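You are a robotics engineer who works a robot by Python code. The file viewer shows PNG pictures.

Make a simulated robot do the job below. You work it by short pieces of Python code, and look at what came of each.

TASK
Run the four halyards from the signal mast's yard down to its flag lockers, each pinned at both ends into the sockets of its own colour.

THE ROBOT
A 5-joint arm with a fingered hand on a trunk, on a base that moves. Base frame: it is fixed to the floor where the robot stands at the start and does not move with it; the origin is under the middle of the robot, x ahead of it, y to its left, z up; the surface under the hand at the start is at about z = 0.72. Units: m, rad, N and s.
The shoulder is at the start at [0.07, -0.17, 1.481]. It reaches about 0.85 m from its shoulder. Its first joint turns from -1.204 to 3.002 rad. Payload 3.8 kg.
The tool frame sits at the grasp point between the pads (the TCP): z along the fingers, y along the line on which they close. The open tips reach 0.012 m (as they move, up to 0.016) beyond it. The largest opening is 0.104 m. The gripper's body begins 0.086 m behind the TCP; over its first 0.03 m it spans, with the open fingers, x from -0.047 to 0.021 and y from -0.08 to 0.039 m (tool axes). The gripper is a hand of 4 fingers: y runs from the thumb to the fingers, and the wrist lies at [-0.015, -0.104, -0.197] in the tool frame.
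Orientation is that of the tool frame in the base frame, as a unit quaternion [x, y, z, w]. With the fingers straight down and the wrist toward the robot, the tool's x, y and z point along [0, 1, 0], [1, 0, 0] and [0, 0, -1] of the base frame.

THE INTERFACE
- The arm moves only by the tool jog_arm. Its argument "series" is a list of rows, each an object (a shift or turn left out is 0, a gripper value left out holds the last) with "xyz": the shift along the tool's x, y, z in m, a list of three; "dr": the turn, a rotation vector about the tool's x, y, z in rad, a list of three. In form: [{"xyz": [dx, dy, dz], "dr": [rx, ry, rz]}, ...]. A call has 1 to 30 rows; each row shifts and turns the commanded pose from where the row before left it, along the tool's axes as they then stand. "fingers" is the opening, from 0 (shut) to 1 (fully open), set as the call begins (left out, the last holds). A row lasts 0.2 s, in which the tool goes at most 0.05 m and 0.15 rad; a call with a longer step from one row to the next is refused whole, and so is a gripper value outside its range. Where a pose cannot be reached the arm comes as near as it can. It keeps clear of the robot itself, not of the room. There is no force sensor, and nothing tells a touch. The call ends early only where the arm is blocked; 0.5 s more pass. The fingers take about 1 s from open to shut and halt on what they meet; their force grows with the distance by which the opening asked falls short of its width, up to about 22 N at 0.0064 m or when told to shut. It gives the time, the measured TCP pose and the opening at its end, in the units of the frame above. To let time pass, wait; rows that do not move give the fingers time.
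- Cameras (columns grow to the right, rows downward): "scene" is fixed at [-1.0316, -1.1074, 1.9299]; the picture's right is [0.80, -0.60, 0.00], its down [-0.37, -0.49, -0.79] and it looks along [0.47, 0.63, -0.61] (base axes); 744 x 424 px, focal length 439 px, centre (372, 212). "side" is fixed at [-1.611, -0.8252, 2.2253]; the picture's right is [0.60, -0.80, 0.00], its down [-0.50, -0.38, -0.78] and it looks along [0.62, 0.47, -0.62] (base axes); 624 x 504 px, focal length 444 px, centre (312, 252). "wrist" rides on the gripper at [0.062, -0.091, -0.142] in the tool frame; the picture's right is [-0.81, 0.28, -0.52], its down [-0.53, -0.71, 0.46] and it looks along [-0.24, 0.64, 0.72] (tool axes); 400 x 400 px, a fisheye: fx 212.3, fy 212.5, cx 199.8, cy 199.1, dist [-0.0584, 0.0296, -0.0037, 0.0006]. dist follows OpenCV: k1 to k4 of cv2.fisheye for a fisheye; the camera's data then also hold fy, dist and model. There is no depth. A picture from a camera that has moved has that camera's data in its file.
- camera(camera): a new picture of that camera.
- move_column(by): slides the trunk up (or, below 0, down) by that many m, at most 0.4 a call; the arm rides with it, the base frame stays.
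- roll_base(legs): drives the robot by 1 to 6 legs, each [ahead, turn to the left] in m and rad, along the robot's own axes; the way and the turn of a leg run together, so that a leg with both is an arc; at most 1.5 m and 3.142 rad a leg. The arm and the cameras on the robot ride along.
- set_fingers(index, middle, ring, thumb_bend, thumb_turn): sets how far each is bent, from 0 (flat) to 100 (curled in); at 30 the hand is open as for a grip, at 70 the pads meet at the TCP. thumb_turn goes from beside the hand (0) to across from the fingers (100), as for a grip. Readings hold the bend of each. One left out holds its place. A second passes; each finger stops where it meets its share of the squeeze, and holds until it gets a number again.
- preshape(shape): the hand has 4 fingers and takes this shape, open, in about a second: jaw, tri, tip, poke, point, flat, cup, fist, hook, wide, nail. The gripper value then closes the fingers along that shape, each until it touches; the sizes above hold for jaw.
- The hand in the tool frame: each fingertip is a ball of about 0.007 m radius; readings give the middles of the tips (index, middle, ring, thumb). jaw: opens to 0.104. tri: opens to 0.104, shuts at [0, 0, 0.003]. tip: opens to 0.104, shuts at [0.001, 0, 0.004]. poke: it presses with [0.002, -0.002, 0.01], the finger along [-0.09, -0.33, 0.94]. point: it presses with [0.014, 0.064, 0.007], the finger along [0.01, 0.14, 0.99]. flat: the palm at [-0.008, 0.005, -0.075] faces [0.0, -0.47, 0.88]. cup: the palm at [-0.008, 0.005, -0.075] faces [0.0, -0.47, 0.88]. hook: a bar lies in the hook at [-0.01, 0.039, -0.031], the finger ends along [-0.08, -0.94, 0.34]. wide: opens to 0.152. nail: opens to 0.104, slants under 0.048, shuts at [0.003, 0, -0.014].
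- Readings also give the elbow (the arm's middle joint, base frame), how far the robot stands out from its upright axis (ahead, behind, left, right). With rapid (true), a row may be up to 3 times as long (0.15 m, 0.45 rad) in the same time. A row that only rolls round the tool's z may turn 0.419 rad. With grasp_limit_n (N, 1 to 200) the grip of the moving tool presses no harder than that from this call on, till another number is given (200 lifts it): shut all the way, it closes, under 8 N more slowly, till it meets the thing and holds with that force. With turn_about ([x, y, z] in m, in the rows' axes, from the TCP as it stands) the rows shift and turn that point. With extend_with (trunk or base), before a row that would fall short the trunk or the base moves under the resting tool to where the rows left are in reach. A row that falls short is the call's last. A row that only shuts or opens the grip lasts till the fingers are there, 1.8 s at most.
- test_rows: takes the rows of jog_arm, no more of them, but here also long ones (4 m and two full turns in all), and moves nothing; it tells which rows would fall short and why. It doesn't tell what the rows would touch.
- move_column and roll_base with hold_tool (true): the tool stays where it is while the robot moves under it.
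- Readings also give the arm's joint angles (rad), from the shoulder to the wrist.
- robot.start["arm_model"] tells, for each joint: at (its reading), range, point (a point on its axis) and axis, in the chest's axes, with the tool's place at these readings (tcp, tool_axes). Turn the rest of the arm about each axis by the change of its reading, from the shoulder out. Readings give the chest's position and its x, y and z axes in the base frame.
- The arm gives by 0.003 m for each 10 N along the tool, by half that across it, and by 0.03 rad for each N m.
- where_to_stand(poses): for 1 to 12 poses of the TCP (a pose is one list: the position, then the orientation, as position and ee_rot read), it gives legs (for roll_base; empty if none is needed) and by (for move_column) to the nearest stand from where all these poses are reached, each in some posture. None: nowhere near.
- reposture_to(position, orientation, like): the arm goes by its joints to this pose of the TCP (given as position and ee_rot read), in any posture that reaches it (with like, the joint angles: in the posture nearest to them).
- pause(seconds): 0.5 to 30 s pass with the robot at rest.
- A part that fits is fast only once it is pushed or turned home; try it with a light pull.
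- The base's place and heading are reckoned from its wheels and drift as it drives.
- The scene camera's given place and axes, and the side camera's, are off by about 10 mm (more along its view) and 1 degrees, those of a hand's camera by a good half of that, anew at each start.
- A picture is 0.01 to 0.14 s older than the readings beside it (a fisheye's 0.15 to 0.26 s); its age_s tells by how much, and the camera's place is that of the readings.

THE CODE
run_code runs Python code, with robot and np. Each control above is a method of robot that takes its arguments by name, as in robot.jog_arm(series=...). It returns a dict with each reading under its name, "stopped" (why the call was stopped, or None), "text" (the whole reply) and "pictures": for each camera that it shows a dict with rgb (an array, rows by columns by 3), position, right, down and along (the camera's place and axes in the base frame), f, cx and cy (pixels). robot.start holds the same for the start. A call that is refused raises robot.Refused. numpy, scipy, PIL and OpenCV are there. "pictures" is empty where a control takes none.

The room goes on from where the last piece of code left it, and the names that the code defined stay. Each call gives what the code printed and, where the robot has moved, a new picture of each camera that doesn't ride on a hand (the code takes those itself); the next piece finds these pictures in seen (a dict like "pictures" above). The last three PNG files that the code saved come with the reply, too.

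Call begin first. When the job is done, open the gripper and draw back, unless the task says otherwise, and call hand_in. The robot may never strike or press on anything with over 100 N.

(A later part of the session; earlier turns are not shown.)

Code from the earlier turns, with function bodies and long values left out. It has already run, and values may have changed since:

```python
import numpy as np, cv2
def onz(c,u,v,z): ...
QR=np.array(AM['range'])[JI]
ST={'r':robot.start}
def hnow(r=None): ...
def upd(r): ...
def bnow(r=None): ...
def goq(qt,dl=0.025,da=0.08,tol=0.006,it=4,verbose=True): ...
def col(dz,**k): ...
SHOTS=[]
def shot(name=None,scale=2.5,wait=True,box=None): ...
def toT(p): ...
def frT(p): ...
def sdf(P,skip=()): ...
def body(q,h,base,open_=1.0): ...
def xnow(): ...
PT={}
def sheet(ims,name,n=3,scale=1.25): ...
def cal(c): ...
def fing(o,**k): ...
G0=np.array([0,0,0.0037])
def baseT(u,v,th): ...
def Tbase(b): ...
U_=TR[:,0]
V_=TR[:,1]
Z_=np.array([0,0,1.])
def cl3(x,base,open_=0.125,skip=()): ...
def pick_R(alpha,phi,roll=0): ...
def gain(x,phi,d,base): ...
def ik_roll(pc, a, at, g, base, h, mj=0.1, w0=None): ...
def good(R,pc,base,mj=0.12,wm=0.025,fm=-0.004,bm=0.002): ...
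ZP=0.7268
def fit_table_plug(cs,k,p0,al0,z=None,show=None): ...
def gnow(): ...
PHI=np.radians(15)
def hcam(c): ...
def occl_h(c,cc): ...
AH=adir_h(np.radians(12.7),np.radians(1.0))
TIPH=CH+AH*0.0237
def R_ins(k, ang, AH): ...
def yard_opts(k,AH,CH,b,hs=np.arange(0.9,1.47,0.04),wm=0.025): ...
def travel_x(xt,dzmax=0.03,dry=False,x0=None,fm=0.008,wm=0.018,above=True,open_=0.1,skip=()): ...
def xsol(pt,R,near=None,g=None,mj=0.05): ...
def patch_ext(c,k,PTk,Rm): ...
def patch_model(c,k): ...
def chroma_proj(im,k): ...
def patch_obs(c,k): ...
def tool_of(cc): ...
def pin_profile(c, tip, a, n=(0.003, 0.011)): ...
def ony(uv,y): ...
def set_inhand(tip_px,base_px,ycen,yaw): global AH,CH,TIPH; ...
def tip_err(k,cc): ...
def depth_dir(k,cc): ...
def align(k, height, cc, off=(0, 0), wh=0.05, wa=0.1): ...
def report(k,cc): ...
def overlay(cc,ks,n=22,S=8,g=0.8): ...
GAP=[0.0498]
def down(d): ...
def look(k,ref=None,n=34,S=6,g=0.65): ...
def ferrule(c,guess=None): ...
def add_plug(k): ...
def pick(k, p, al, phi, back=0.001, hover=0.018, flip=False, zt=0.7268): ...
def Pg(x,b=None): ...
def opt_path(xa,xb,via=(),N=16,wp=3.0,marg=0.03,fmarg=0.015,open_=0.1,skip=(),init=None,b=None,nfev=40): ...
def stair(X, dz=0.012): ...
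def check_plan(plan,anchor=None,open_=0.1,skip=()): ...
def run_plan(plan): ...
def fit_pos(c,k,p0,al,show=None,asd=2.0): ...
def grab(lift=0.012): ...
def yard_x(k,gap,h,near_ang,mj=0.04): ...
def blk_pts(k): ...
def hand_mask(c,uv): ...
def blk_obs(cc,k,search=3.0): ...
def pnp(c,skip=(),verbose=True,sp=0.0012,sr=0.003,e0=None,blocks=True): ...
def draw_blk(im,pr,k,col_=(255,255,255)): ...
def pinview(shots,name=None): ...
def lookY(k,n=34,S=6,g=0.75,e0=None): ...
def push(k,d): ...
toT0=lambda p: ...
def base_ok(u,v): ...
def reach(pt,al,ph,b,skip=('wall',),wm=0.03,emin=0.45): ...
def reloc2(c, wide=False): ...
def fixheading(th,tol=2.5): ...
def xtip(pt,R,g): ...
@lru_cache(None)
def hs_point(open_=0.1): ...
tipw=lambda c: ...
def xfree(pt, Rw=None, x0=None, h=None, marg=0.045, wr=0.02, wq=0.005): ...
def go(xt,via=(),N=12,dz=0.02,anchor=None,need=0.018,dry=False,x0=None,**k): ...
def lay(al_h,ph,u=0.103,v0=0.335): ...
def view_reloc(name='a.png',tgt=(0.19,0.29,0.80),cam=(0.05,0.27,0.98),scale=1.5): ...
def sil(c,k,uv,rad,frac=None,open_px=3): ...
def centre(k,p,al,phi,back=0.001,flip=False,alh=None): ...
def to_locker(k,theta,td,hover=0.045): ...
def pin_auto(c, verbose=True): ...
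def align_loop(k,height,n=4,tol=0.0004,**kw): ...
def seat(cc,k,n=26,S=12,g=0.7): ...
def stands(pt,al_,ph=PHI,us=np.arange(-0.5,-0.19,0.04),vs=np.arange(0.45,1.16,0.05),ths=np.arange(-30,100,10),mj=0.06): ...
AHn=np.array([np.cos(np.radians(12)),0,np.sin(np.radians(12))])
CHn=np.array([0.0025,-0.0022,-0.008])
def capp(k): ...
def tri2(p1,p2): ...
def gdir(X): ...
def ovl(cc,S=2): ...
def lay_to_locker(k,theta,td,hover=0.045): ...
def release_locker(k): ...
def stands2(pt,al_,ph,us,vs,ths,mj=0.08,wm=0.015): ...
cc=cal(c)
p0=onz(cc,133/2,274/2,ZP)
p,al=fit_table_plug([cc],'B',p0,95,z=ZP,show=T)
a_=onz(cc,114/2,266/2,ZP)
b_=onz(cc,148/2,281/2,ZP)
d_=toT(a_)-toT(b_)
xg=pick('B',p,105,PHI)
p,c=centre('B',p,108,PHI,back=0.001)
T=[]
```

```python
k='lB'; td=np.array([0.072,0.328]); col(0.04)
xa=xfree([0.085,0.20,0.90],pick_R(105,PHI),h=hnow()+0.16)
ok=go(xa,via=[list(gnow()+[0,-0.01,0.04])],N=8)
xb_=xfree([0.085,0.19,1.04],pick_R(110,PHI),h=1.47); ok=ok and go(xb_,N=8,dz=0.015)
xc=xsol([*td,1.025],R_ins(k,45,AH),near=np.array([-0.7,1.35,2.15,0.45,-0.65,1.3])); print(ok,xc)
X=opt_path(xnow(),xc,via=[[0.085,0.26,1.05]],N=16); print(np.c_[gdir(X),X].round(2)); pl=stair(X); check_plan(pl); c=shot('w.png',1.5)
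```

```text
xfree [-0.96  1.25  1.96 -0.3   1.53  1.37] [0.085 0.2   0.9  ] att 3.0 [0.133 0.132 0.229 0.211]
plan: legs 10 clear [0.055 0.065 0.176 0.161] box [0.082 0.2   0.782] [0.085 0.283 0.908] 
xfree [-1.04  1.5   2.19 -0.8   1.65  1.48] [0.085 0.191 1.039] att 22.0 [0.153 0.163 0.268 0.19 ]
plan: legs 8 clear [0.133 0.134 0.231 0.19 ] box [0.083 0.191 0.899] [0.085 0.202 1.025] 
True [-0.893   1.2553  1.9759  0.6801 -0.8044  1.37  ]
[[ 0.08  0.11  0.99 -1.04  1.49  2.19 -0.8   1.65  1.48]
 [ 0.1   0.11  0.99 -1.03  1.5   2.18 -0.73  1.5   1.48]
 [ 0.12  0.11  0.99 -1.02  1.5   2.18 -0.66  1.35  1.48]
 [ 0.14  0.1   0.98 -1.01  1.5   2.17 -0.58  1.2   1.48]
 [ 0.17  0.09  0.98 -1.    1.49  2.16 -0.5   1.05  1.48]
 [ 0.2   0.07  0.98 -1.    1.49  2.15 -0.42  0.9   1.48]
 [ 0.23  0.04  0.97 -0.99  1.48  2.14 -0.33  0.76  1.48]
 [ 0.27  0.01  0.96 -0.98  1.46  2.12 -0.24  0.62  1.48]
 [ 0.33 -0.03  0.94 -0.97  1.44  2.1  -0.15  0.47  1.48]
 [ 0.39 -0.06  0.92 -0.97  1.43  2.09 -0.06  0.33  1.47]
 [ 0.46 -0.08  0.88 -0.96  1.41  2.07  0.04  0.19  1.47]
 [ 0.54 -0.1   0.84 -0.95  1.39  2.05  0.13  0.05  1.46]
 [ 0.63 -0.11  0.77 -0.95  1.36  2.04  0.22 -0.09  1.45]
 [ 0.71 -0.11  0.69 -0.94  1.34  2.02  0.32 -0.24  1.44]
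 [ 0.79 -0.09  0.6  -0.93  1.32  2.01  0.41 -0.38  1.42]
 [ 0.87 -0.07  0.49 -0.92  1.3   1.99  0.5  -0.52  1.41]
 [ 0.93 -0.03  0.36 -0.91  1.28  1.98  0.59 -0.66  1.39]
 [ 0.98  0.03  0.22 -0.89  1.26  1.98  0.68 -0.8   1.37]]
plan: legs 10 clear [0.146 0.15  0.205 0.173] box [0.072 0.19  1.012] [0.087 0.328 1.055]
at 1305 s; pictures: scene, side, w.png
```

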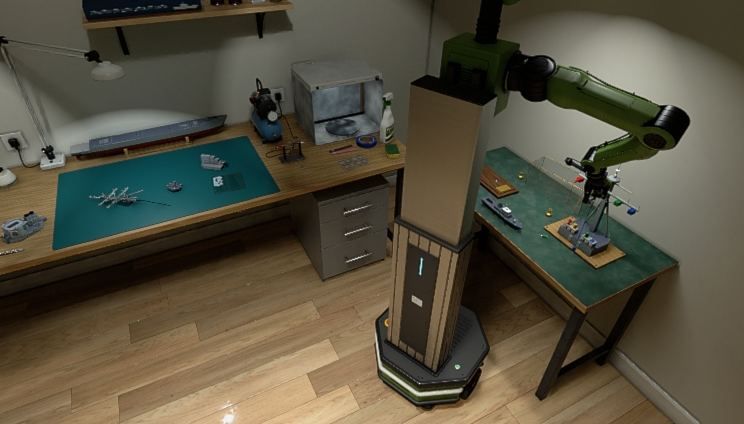

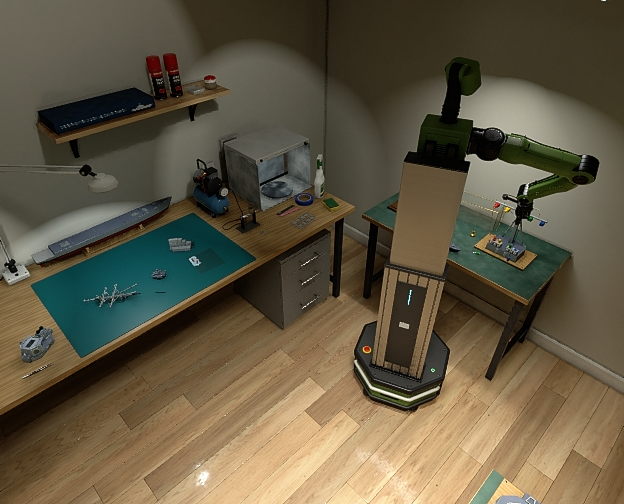

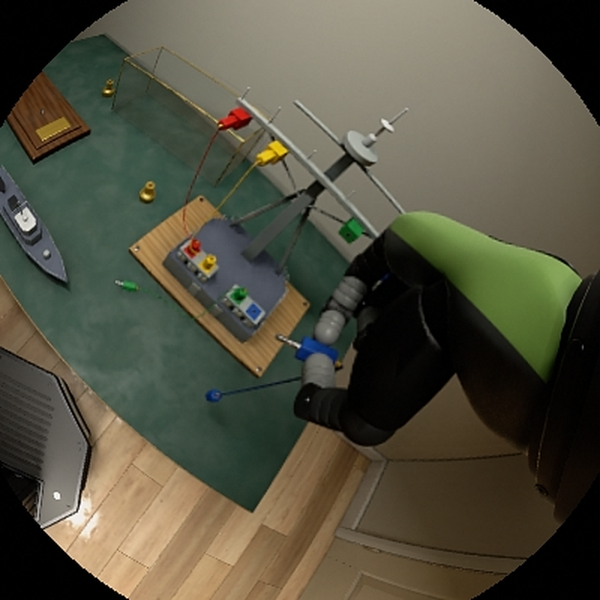

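```python
print(run_plan(pl)); goq(xc[:5]); upd(robot.pause(seconds=4)); c=shot('w.png',1.5); print(gnow())
for th in (25,30,33,38,43):
    R=R_ins('lB',th,AH); pe=PT['lB']-0.014*Z_-R@TIPH; xe=xsol(toT(pe+R@G0),R,near=np.array([-0.65,1.25,1.5,0.9,-0.5,1.2]))
    P_,r__=body(xe[:5],xe[5],bnow(),0.22); s_=sdf(P_)
    print(th,None if xe is None else (xe.round(2),np.round(cl3(xe,bnow(),0.22),4)),'to green plug',round((s_['plG']-r__).min(),4))
```

```text
True
[0.0715 0.3284 1.0248]
25 (array([-0.61,  1.15,  1.44,  0.87, -0.59,  1.17]), array([0.0026, 0.0163, 0.0286, 0.3035])) to green plug 0.0058
30 (array([-0.62,  1.21,  1.43,  0.96, -0.56,  1.16]), array([0.0029, 0.0178, 0.0286, 0.3123])) to green plug 0.0077
33 (array([-0.62,  1.25,  1.41,  1.01, -0.55,  1.14]), array([0.0031, 0.0178, 0.0286, 0.3168])) to green plug 0.0088
38 (array([-0.62,  1.32,  1.39,  1.1 , -0.53,  1.12]), array([0.0036, 0.0177, 0.0286, 0.3229])) to green plug 0.0107
43 (array([-0.62,  1.38,  1.37,  1.2 , -0.51,  1.1 ]), array([0.0038, 0.0176, 0.0286, 0.3276])) to green plug 0.0126
at 1329 s; pictures: scene, side, w.png
```

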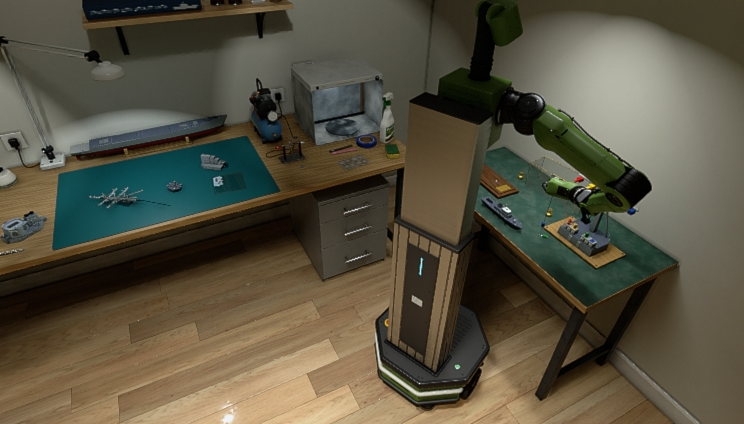

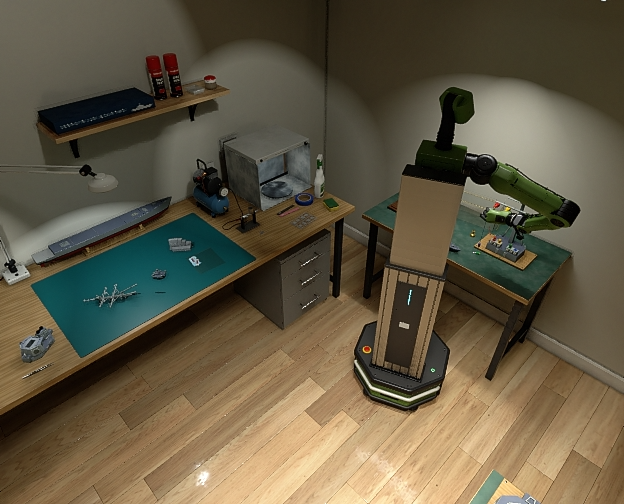

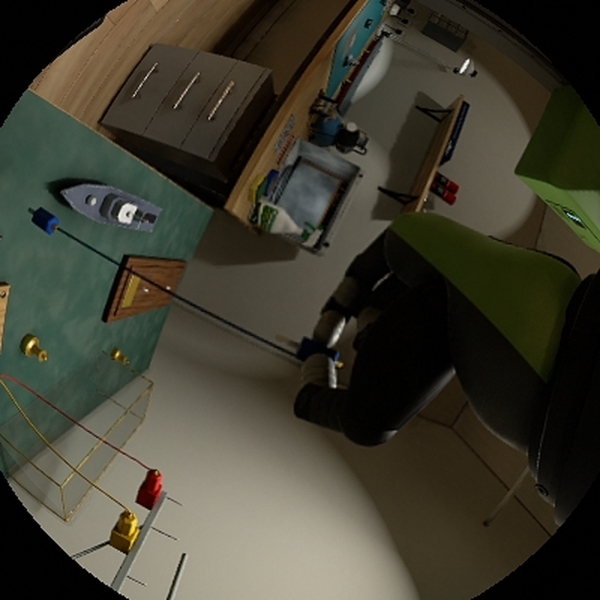

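```python
ok=lay_to_locker(k,38,td); print(ok)
if ok: fing(0,grasp_limit_n=20); upd(robot.pause(seconds=3))
c=shot('w.png',2); t0,ax,nr=pinview([c],'pin.png'); print(ST['r']['width'],c['tips'][[0,3]]*1000); tp,bp=pin_auto(c); cc=pnp(c)
```

```text
plan: legs 14 clear [0.037 0.054 0.08  0.171] box [0.071 0.195 0.854] [0.215 0.329 0.957] 
True
0.0046 [[  4.1   9.5 -12.8]
 [  2.9 -12.2 -15.1]]
pin: end 0.31  w tip -0.44  w base -0.08  scatter 0.06
 pnp [('yGh', [0.1, 0.1]), ('yBh', [-0.2, -0.1]), ('lBp', [-0.1, -0.1])] {'yG': 8, 'yB': 22} edge rms 0.49 e [-1.4  3.   0.7 -1.1 -2.  -0.1  0.3]
at 1353 s; pictures: scene, side, w.png, pin.png
```

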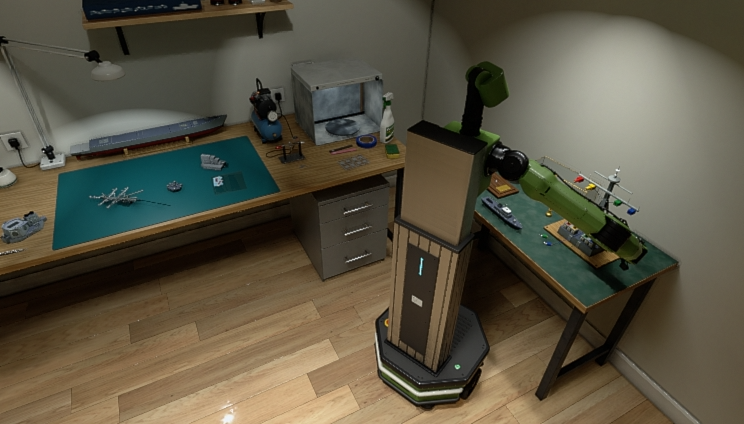

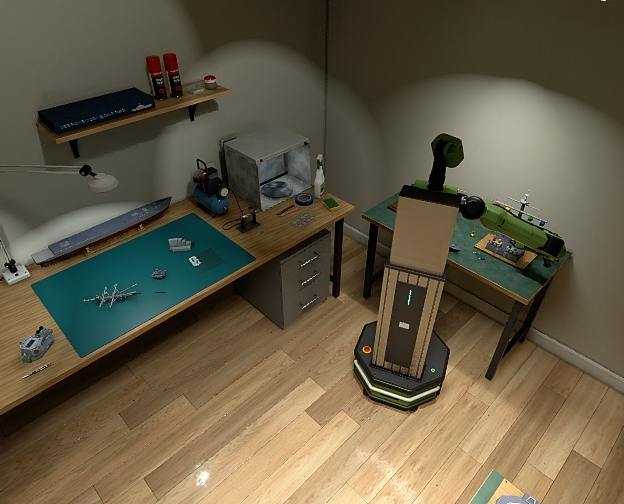

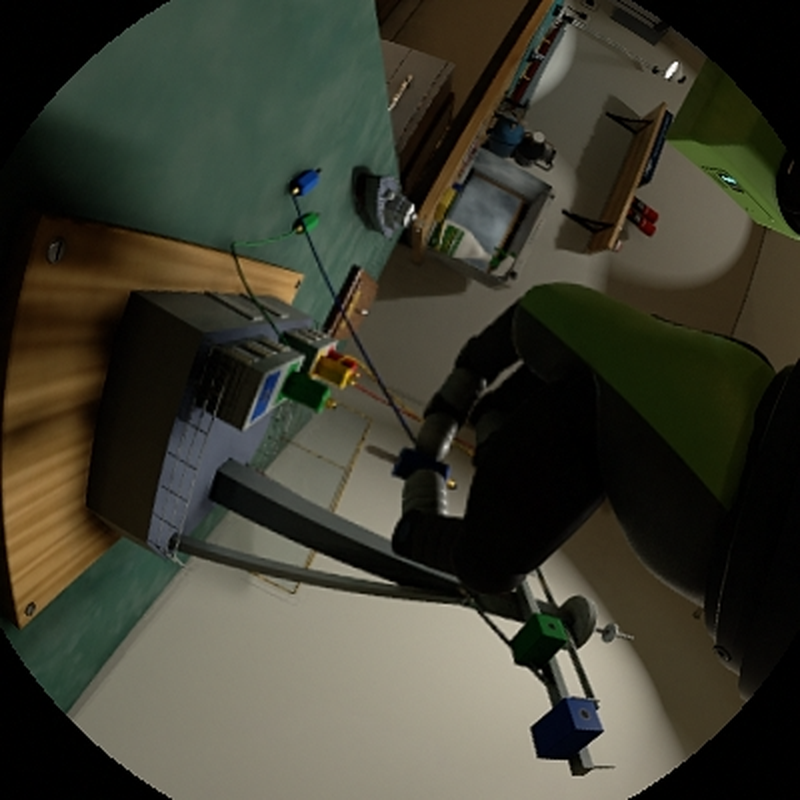

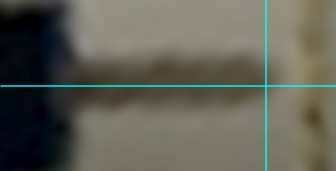

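```python
for yw in (0,1,2,3): set_inhand(tp,bp,-0.0023,yw)
set_inhand(tp+0.3*ax,bp+0.3*ax,-0.0023,1.0)
cc,r_=align_loop(k,0.045); GAP[0]=r_[0]
c=SHOTS[-1]; t0,ax,nr=pinview([c],'pin.png'); tp,bp=pin_auto(c); print(cc['e']*1000); cc=pnp(c,e0=cc['e'])
```

```text
in hand: tip [25.59 -2.3  -2.79] phi 12.6 yaw 0.0 centre [ 2.66 -2.3  -7.93]
in hand: tip [25.41 -1.89 -2.16] phi 14.2 yaw 1.0 centre [ 2.63 -2.29 -7.93]
in hand: tip [25.22 -1.48 -1.54] phi 15.8 yaw 2.0 centre [ 2.62 -2.29 -7.92]
in hand: tip [25.03 -1.07 -0.91] phi 17.3 yaw 2.9 centre [ 2.63 -2.28 -7.9 ]
in hand: tip [25.64 -1.89 -2.12] phi 14.2 yaw 1.0 centre [ 2.86 -2.29 -7.89]
 tip: gap 44.7  depth 1.81  across -0.39 mm | tilt depth 0.9 across 1.4 deg
  fine dq [-0.005   0.0136 -0.0032  0.0015  0.0298  0.0002] left [-0.      0.0001 -0.0004] [ 0. -0.  0.]
 tip: gap 45.0  depth 0.16  across -0.16 mm | tilt depth 0.2 across -0.3 deg
pin: end 2.30  w tip -0.15  w base 0.09  scatter 0.07
[ 0.1844  1.4289 -0.4235 -0.3781  0.012  -0.1656  0.1801]
 pnp [('yGh', [0.1, 0.1]), ('yBh', [-0.1, -0.1]), ('lBp', [-0.1, -0.0])] {'yG': 8, 'yB': 13} edge rms 0.27 e [ 0.2  1.4 -0.4 -0.4  0.  -0.2  0.2]
at 1354 s; pictures: scene, side, pin.png
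```

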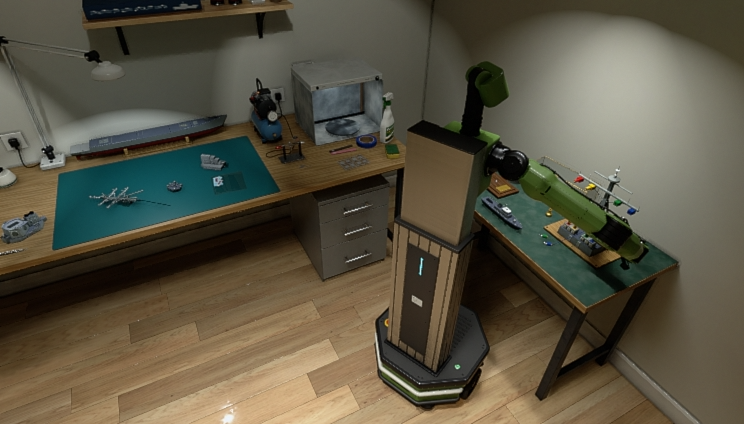

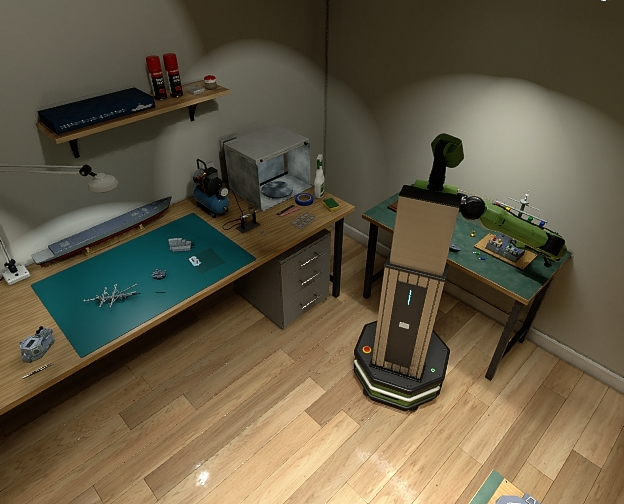

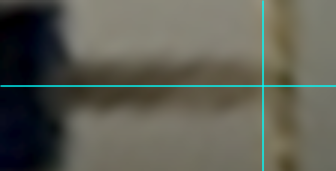

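```python
T=[]
down(GAP[0]-0.02); c=look(k,n=34,S=7); c2=pnp(c,e0=cc['e']); report(k,c2); pin_auto(c)
down(0.015); c=look(k,n=34,S=7); c2=pnp(c,e0=cc['e']); report(k,c2); pin_auto(c)
down(0.004); c=look(k,n=34,S=7)
for d in (0.002,0.002,0.002): down(d); look(k,n=34,S=7)
sheet(T,'ins.png',3,1)
```

```text
gap 20.0 read [ 1.5 -1.9 20.7] tips [  4.1   9.5 -12.8   2.9 -12.2 -15.1] w 0.0046
 pnp [('yBh', [-0.2, -0.0])] {'yG': 9, 'yB': 16} edge rms 0.35 e [-0.5  2.7  0.4 -1.4 -1.2  0.4  0.3]
 tip: gap 21.1  depth 0.80  across 0.26 mm | tilt depth 0.2 across -0.1 deg
pin: end 0.27  w tip -0.02  w base -0.02  scatter 0.16
gap 5.0 read [ 0.4 -3.5  4.5] tips [  4.1   9.5 -12.8   2.9 -12.2 -15.1] w 0.0046
 pnp [('yBh', [-0.0, -0.1])] {'yG': 3, 'yB': 12} edge rms 0.34 e [-0.1  2.5 -0.  -1.5 -0.2 -0.   0.2]
 tip: gap 4.2  depth -1.01  across 0.26 mm | tilt depth 0.1 across -0.1 deg
pin: end 0.35  w tip -0.02  w base 0.03  scatter 0.08
gap 1.0 read [ 1.  -2.7  1.3] tips [  4.1   9.5 -12.8   2.9 -12.2 -15.1] w 0.0046
gap -1.0 read [ 1.2 -1.7 -0.6] tips [  4.7   9.1 -13.2   3.4 -13.6 -15.1] w 0.0045
gap -3.0 read [ 1.3 -2.2 -3.3] tips [  3.3   9.  -12.9   1.8 -13.3 -15.4] w 0.0045
gap -5.0 read [ 1.7 -1.8 -4.2] tips [  4.2   9.  -12.9   1.8 -13.3 -15.4] w 0.0038
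at 1361 s; pictures: scene, side, ins.png
```

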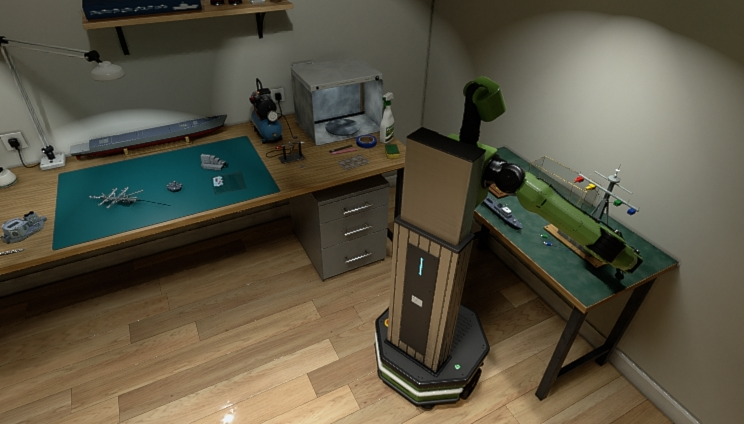

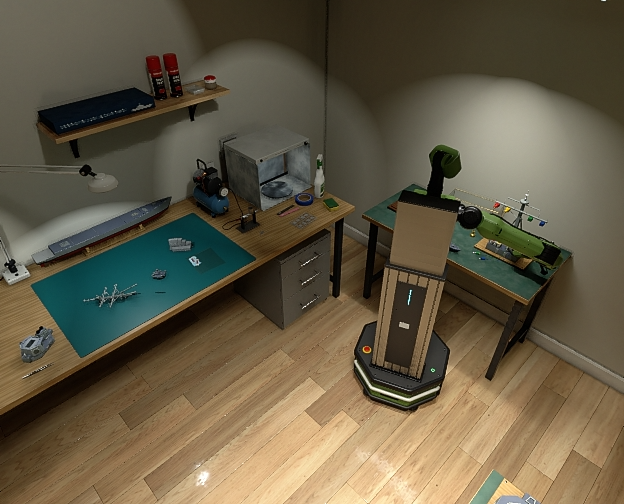

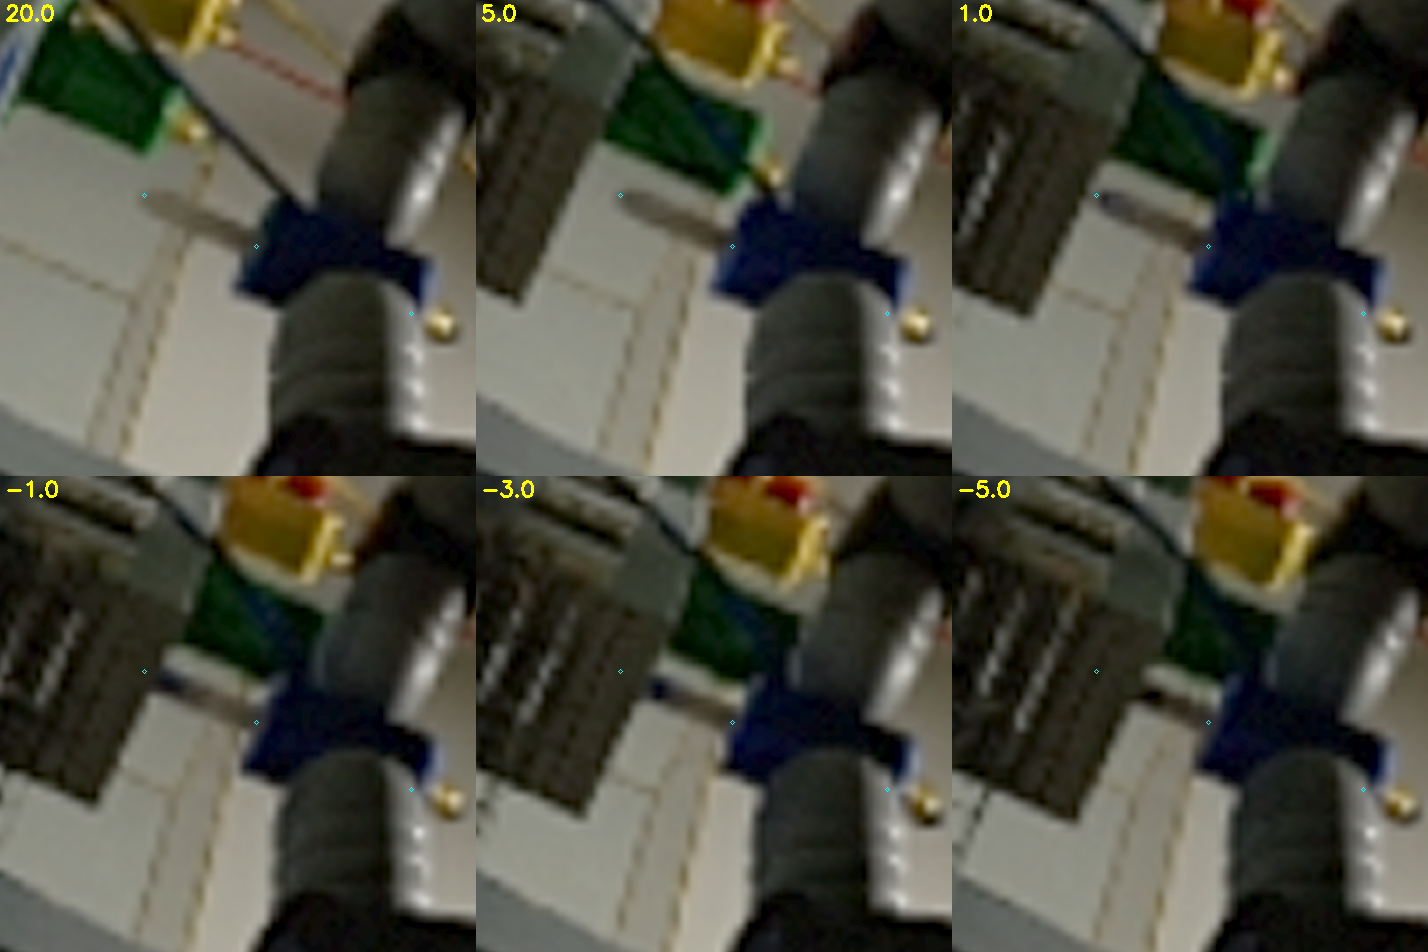

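```python
T=[]
for d in (0.003,0.003,0.003,0.002,0.0015,0.0015): down(d); look(k,n=34,S=7)
sheet(T,'ins.png',3,1)
```

```text
gap -8.0 read [ 1.4 -2.  -8.2] tips [  2.9   8.6 -12.9   1.8 -13.3 -15.4] w 0.004
gap -11.0 read [  1.4  -2.4 -10.6] tips [  2.9   8.6 -12.9   2.  -12.1 -16. ] w 0.004
gap -14.0 read [  1.3  -2.  -12.8] tips [  2.9   8.6 -12.9   2.  -12.1 -16. ] w 0.004
gap -16.0 read [  0.3  -2.  -16. ] tips [  2.9   8.6 -12.9   2.  -12.1 -16. ] w 0.004
gap -17.5 read [  0.3  -2.4 -15.8] tips [  2.9   8.6 -12.9   0.5 -12.1 -14.5] w 0.004
gap -19.0 read [  0.4  -2.1 -16.6] tips [  2.9   8.6 -12.9   0.5 -12.1 -14.5] w 0.004
at 1369 s; pictures: scene, side, ins.png
```

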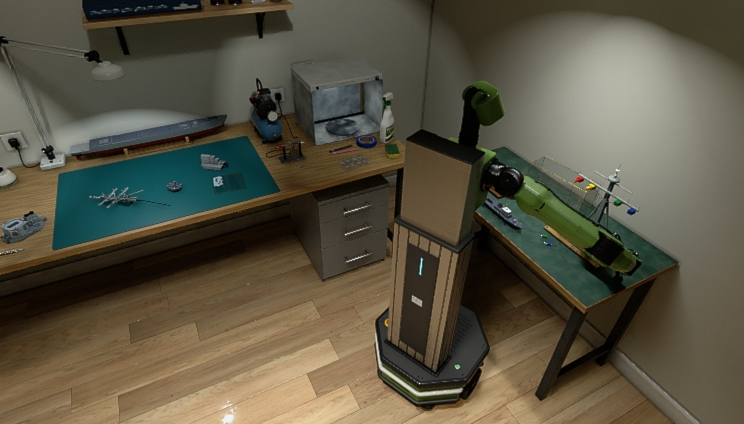

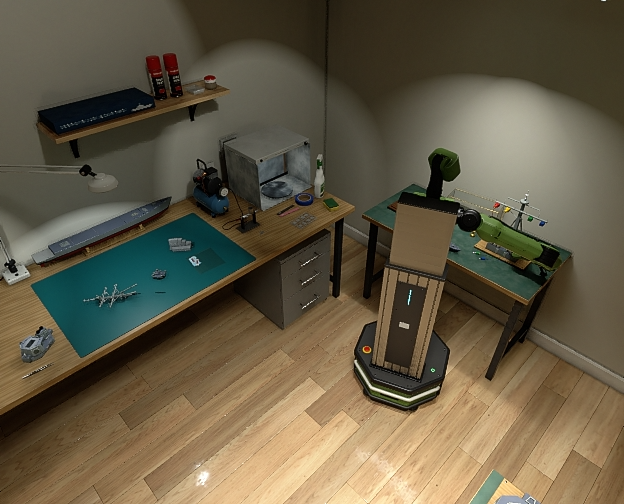

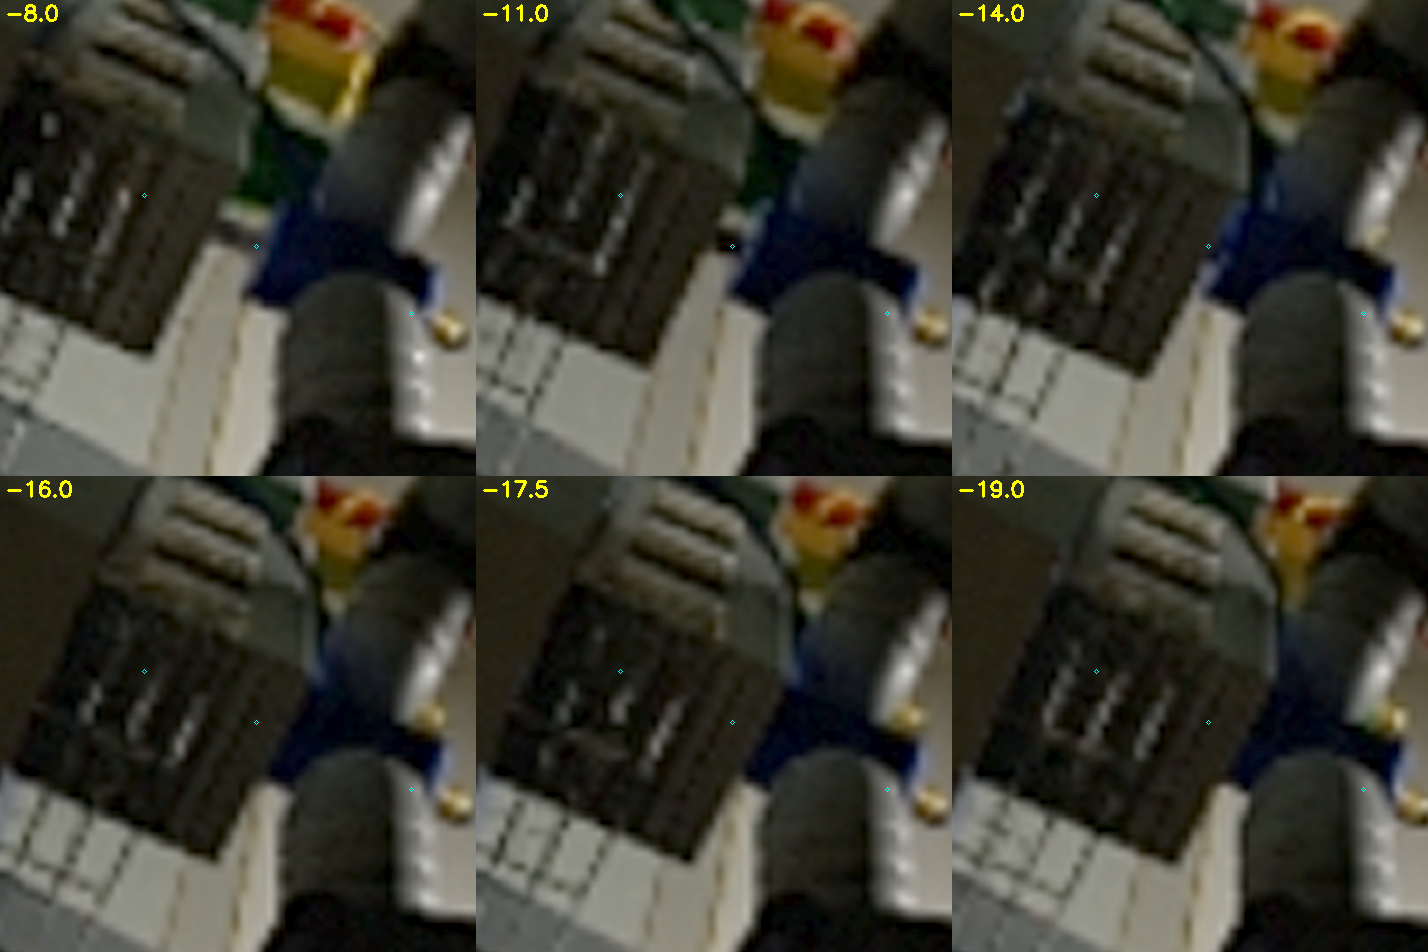

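```python
T=[]; down(0.001); look(k,n=34,S=7)
cc=release_locker(k); T.append(cv2.resize(seat(cc,k,g=0.55),(476,476))); sheet(T,'ins.png',3,1)
```

```text
gap -20.0 read [  0.2  -1.5 -17.2] tips [  2.9   8.6 -12.9  -0.3 -12.2 -15.4] w 0.0039
gap -16.0 read [  1.8  -2.8 -14.9] tips [  2.7  19.2 -13.1   1.6 -19.2 -15.1] w 0.0228
  fine dq [-0.0293 -0.003  -0.0643  0.1393 -0.0255  0.0001] left [ 0.0961 -0.0159 -0.1048] [ 1.9 -0.   3.5]
 pnp [('yBh', [0.0, -0.0])] {'yG': 6, 'yB': 10} edge rms 0.32 e [-1.   1.4  0.6 -1.1 -1.1 -0.2  0.1]
at 1376 s; pictures: scene, side, w.png, ins.png
```

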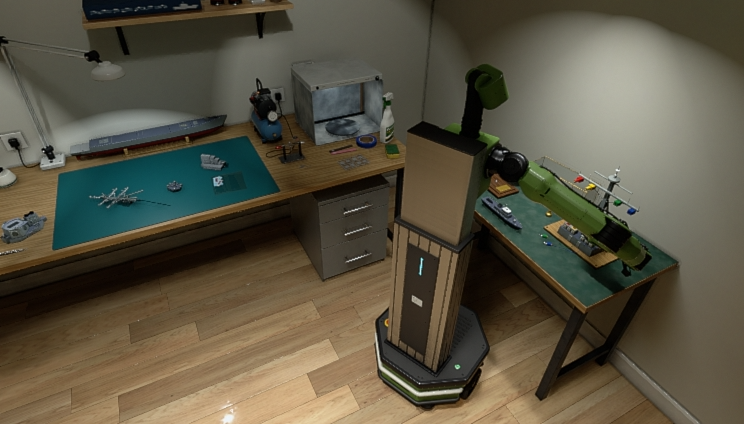

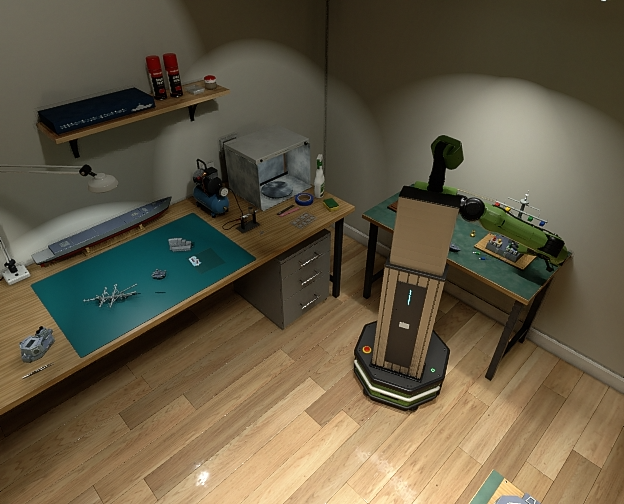

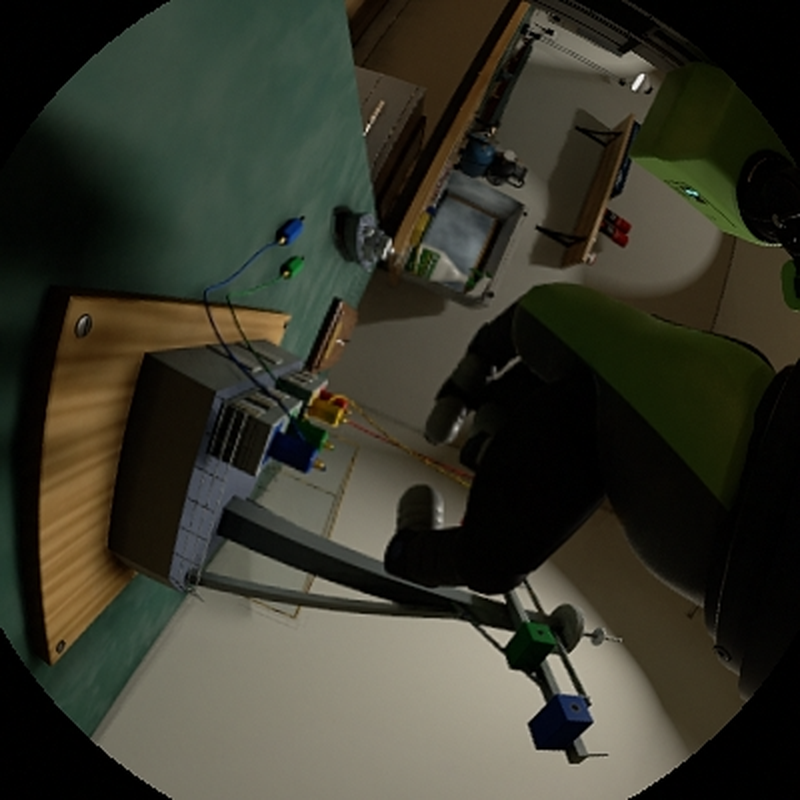

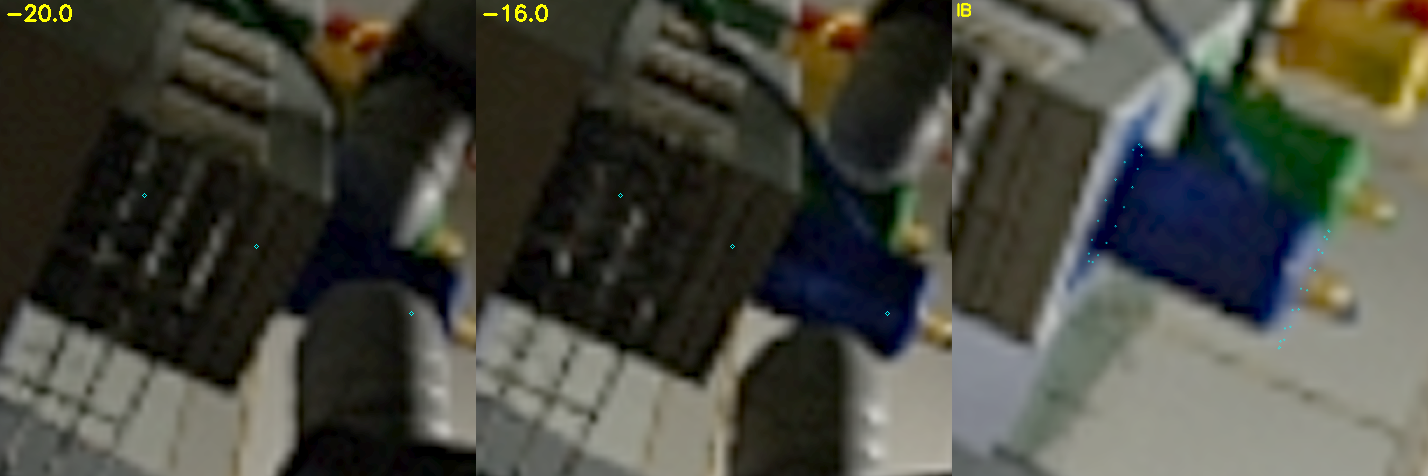

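```python
pB=onz(cc,291/2,231/2,ZP); pG=onz(cc,294/2,267/2,ZP); print(toT(pB),toT(pG)); PB2=toT(pB); PG2=np.array([0.14,0.355,ZP])
col(0.06)
print(Tbase(bnow()))
for (u,v,th) in [(-0.3246,0.429,24),(-0.3246,0.429,18),(-0.3246,0.429,12),(-0.3246,0.429,6),(-0.3246,0.429,0),(-0.36,0.40,15),(-0.36,0.37,15),(-0.36,0.35,15),(-0.40,0.40,10),(-0.40,0.37,15),(-0.38,0.33,20)]:
    bb=baseT(u,v,th); s=''
    for kk,pt,a in (('yG',PG2,118),('yB',PB2,133)):
        o=[t for t in yard_opts(kk,AHn,CHn,bb) if t[1]<40]
        g=good(pick_R(a,PHI),frT([*pt[:2],0.729]),bb,mj=0.04,bm=-0.006,wm=0.015)
        s+=' | %s pick %s yard %s'%(kk,[round(float(np.minimum(x[:5]-QR[:,0],QR[:,1]-x[:5]).min()),2) for x in g],[(float(t[0]),t[1],round(float(t[2][5]),2)) for t in o[:4]])
    print(u,v,th,s)
```

```text
[0.1187 0.3088 0.7269] [0.1393 0.3568 0.7269]
[-0.3247  0.4294 23.8661]
-0.3246 0.429 24  | yG pick [0.21] yard [] | yB pick [0.24] yard []
-0.3246 0.429 18  | yG pick [0.16] yard [] | yB pick [0.33] yard []
-0.3246 0.429 12  | yG pick [] yard [] | yB pick [0.27] yard [(4.4, 11, 1.34), (4.5, 12, 1.38), (4.6, 14, 1.42), (4.8, 15, 1.46)]
-0.3246 0.429 6  | yG pick [] yard [] | yB pick [] yard [(4.7, 18, 1.34), (4.8, 18, 1.38), (4.9, 19, 1.42), (5.2, 20, 1.46)]
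-0.3246 0.429 0  | yG pick [] yard [] | yB pick [] yard [(5.0, 23, 1.34), (5.2, 24, 1.38), (5.4, 24, 1.42), (5.8, 25, 1.46)]
-0.36 0.4 15  | yG pick [] yard [] | yB pick [0.26] yard [(4.8, 13, 1.34), (4.9, 14, 1.38), (5.1, 15, 1.42), (5.4, 16, 1.46)]
-0.36 0.37 15  | yG pick [] yard [] | yB pick [] yard [(4.7, 16, 1.34), (4.8, 17, 1.38), (5.0, 18, 1.42), (5.3, 19, 1.46)]
-0.36 0.35 15  | yG pick [] yard [] | yB pick [] yard [(4.7, 18, 1.34), (4.8, 19, 1.38), (5.0, 20, 1.42), (5.3, 21, 1.46)]
-0.4 0.4 10  | yG pick [] yard [] | yB pick [] yard [(5.8, 20, 1.3), (6.0, 20, 1.34), (6.4, 21, 1.38), (7.0, 22, 1.42)]
-0.4 0.37 15  | yG pick [] yard [] | yB pick [] yard [(5.4, 18, 1.3), (5.5, 18, 1.34), (5.8, 19, 1.38), (6.2, 19, 1.42)]
-0.38 0.33 20  | yG pick [] yard [] | yB pick [0.05] yard [(4.8, 16, 1.34), (4.9, 16, 1.38), (5.1, 17, 1.42), (5.5, 19, 1.46)]
at 1377 s; pictures: scene, side
```

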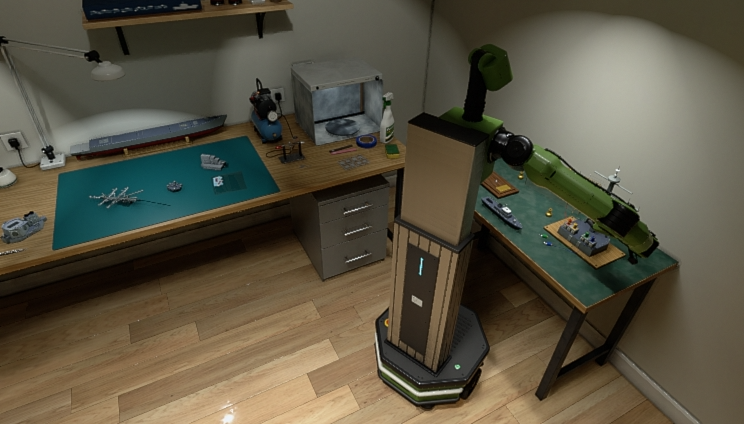

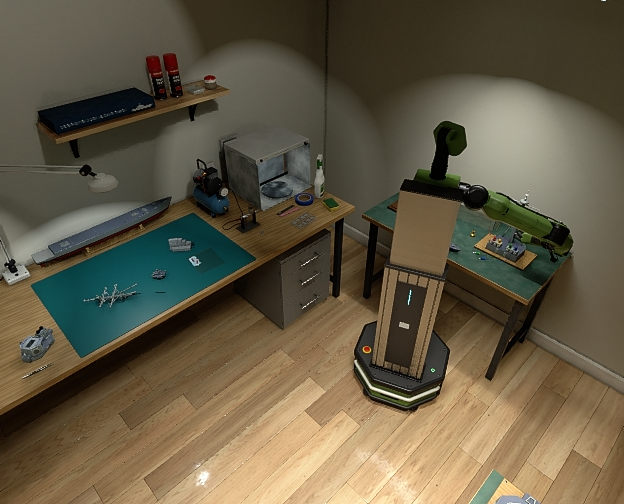

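```python
b=bnow()
for bb,nm in ((b,'here'),(baseT(-0.3246,0.429,18),'18'),(baseT(-0.3246,0.429,12),'12')):
    print(nm)
    for h in np.arange(1.14,1.47,0.04):
        for ang,x in ik_roll(PT['yG']-0.0097*U_,U_,AHn,CHn,bb,h):
            if -40<ang<120 and x[2]>0.3:
                P_,r__=body(x[:5],x[5],bb,0.24); s_=sdf(P_); w={kk:(vv-r__)[-15:].min() for kk,vv in s_.items()}; w2={kk:(vv-r__)[:-15].min() for kk,vv in s_.items() if kk!='byG'}
                print('  h %.2f ang %d'%(h,ang),x[:5].round(2),np.round(cl3(x,bb,0.1),3),min(w,key=w.get),min(w2,key=w2.get),round(min(w2.values()),3),'gain',round(max(gain(x,0.21,d,bb) for d in (U_,V_)),1))
```

```text
here
  h 1.18 ang 107 [-0.6   1.54  1.3   1.17 -2.01] [0.004 0.018 0.057 0.333] yard byB 0.01 gain 6.0
  h 1.22 ang 96 [-0.73  1.63  1.34  1.02 -2.08] [0.004 0.011 0.054 0.333] rods byB 0.011 gain 5.0
  h 1.26 ang 86 [-0.85  1.72  1.38  0.85 -2.12] [0.004 0.008 0.055 0.33 ] rods byB 0.008 gain 4.6
  h 1.30 ang 75 [-0.96  1.82  1.44  0.65 -2.13] [0.003 0.009 0.063 0.325] rods byB 0.003 gain 4.5
  h 1.38 ang 6 [ 0.14  0.58  1.7  -1.88  1.97] [ 0.004  0.019 -0.018  0.181] top byB 0.009 gain 4.0
  h 1.42 ang 7 [ 0.12  0.55  1.61 -1.76  1.99] [ 0.004  0.018 -0.02   0.172] top byB 0.008 gain 4.0
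  h 1.46 ang 9 [ 0.11  0.52  1.49 -1.62  2.01] [ 0.004  0.018 -0.02   0.162] top byB 0.007 gain 4.1
18
  h 1.14 ang 98 [-0.6   1.77  1.43  1.04 -1.93] [0.004 0.012 0.054 0.327] rods byB 0.012 gain 6.1
  h 1.18 ang 90 [-0.71  1.84  1.45  0.93 -1.99] [0.004 0.009 0.054 0.323] rods byB 0.009 gain 5.4
  h 1.22 ang 82 [-0.81  1.91  1.48  0.79 -2.03] [0.004 0.009 0.057 0.318] rods byB 0.006 gain 4.9
  h 1.26 ang 73 [-0.91  1.99  1.51  0.63 -2.05] [0.002 0.008 0.065 0.312] rods byB 0.002 gain 4.7
  h 1.30 ang 64 [-1.02  2.09  1.54  0.46 -2.04] [0.001 0.01  0.076 0.305] rods byB 0.001 gain 4.3
  h 1.38 ang 12 [ 0.24  0.48  1.67 -1.85  1.87] [ 0.004  0.018 -0.017  0.156] top byB 0.006 gain 4.2
  h 1.42 ang 13 [ 0.21  0.45  1.57 -1.72  1.89] [ 0.004  0.018 -0.015  0.147] top byB 0.005 gain 4.2
  h 1.46 ang 15 [ 0.2   0.43  1.45 -1.59  1.91] [ 0.004  0.018 -0.012  0.138] top byB 0.005 gain 4.4
12
  h 1.14 ang 80 [-0.69  2.1   1.54  0.84 -1.89] [0.004 0.009 0.059 0.296] rods byB 0.005 gain 5.3
  h 1.18 ang 74 [-0.78  2.15  1.55  0.73 -1.93] [0.002 0.009 0.063 0.293] rods byB 0.002 gain 4.9
  h 1.22 ang 68 [-0.87  2.21  1.57  0.61 -1.95] [0.001 0.009 0.07  0.289] rods byB 0.001 gain 4.5
  h 1.26 ang 61 [-0.97  2.28  1.59  0.47 -1.95] [0.001 0.012 0.079 0.285] rods byB 0.001 gain 4.1
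  h 1.38 ang 18 [ 0.33  0.37  1.61 -1.82  1.78] [ 0.004  0.018 -0.004  0.133] top byB 0.004 gain 4.4
  h 1.42 ang 19 [ 0.3   0.35  1.51 -1.69  1.8 ] [ 0.004  0.018 -0.002  0.125] top byB 0.004 gain 4.5
  h 1.46 ang 20 [ 0.29  0.33  1.39 -1.56  1.81] [0.004 0.018 0.001 0.118] top byB 0.003 gain 4.7
at 1377 s; pictures: none, as the robot has not moved
```

```python
p=frT(PG2); xg=pick('G',p,118,PHI); print(xg)
if xg is not None:
    T=[]; c=shot('w.png',2); p,c=centre('G',p,118,PHI,back=0.001); sheet(T,'fit.png',3,1)
```

```text
[-0.8166  1.9566  2.3027 -0.4588  2.0712  1.0464]
plug [0.1408 0.3504 0.7269] alpha 125.3 hand minus plug [ 0.8  3.6 20.8]
plug [0.1408 0.3508 0.7269] alpha 126.5 hand minus plug [ 1.1 -0.6  9.7]
at 1390 s; pictures: scene, side, w.png, fit.png
```

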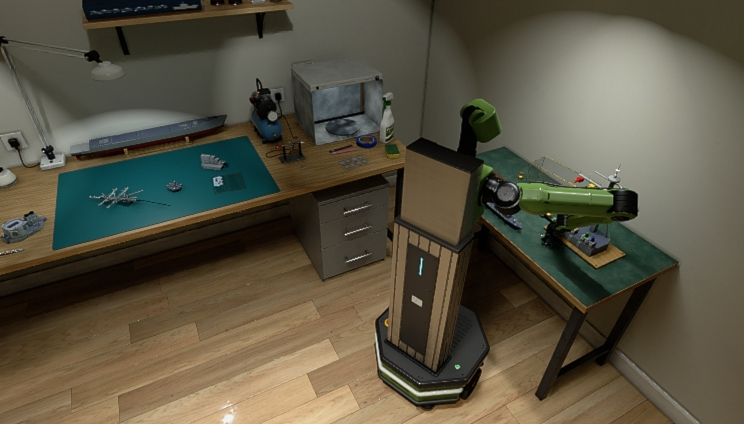

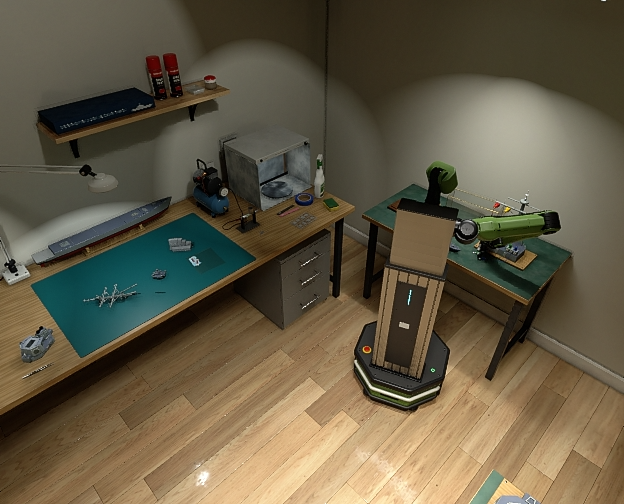

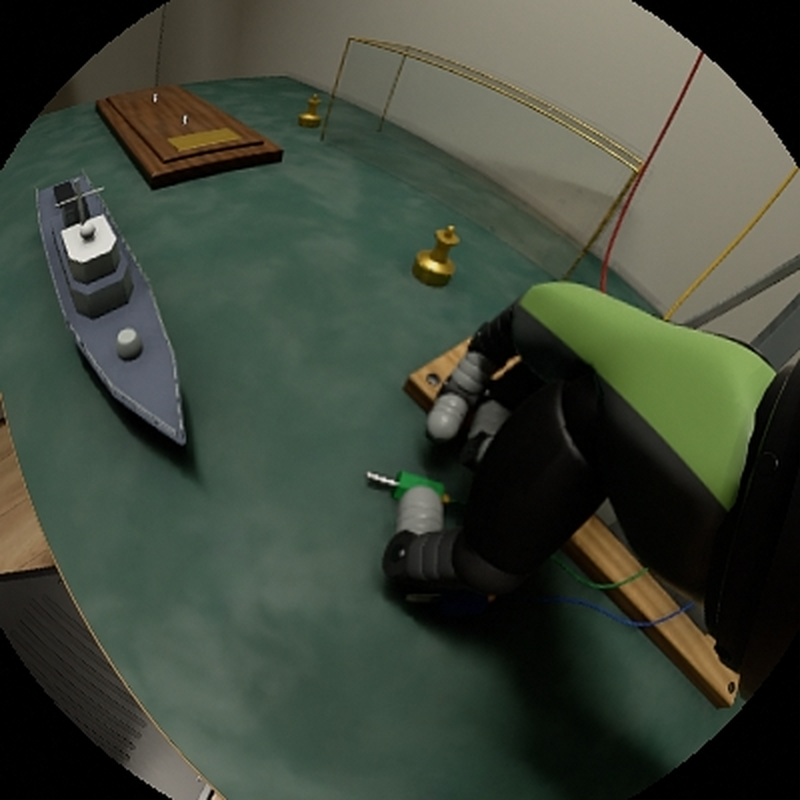

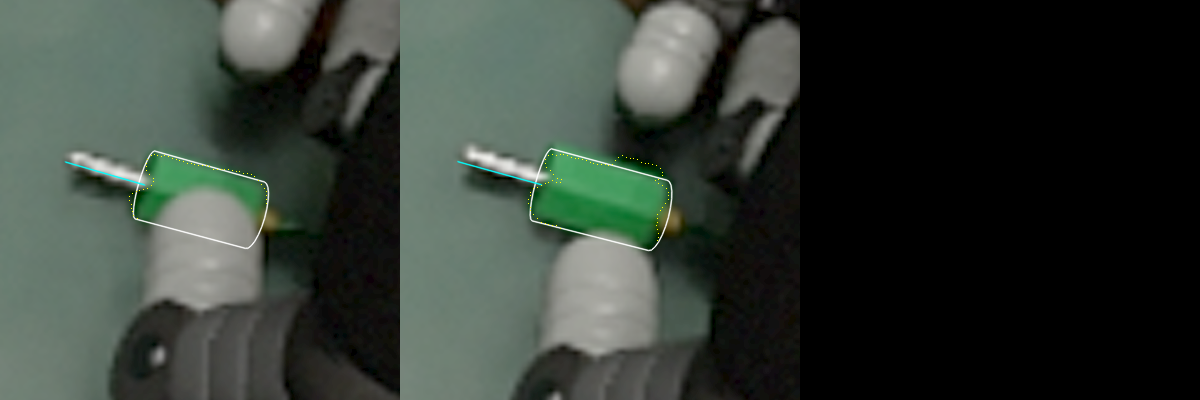

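```python
T=[]; p,c=centre('G',p,123,PHI,back=0.001); print(np.round(cl3(xnow()-[0,0,0,0,0,0.01],bnow(),0.24),3)); print(grab()); sheet(T[-4:],'fit.png',4,0.9); print(ST['r']['width'])
```

```text
plug [0.1409 0.3508 0.7269] alpha 128.4 hand minus plug [ 1.  -0.6  9.7]
plug [0.1407 0.3509 0.7269] alpha 132.5 hand minus plug [-0.8 -0.8 11.8]
[ 0.002 -0.002  0.096  0.203]
touch w 0.0251 tips [ 0.0011  0.0197 -0.014   0.0021 -0.0206 -0.0147] g [0.14   0.3498 0.7281] 0.7275 h 1.0519
shut w 0.008 tips [ 0.0038  0.0099 -0.0138  0.0028 -0.0138 -0.0149] g [0.1397 0.3497 0.729 ] 0.7276 h 1.0513
up w 0.0049 tips [ 0.0043  0.009  -0.0125  0.0022 -0.0132 -0.0154] g [0.1397 0.3494 0.7452] 0.7462 h 1.07
True
0.0049
at 1400 s; pictures: scene, side, fit.png
```

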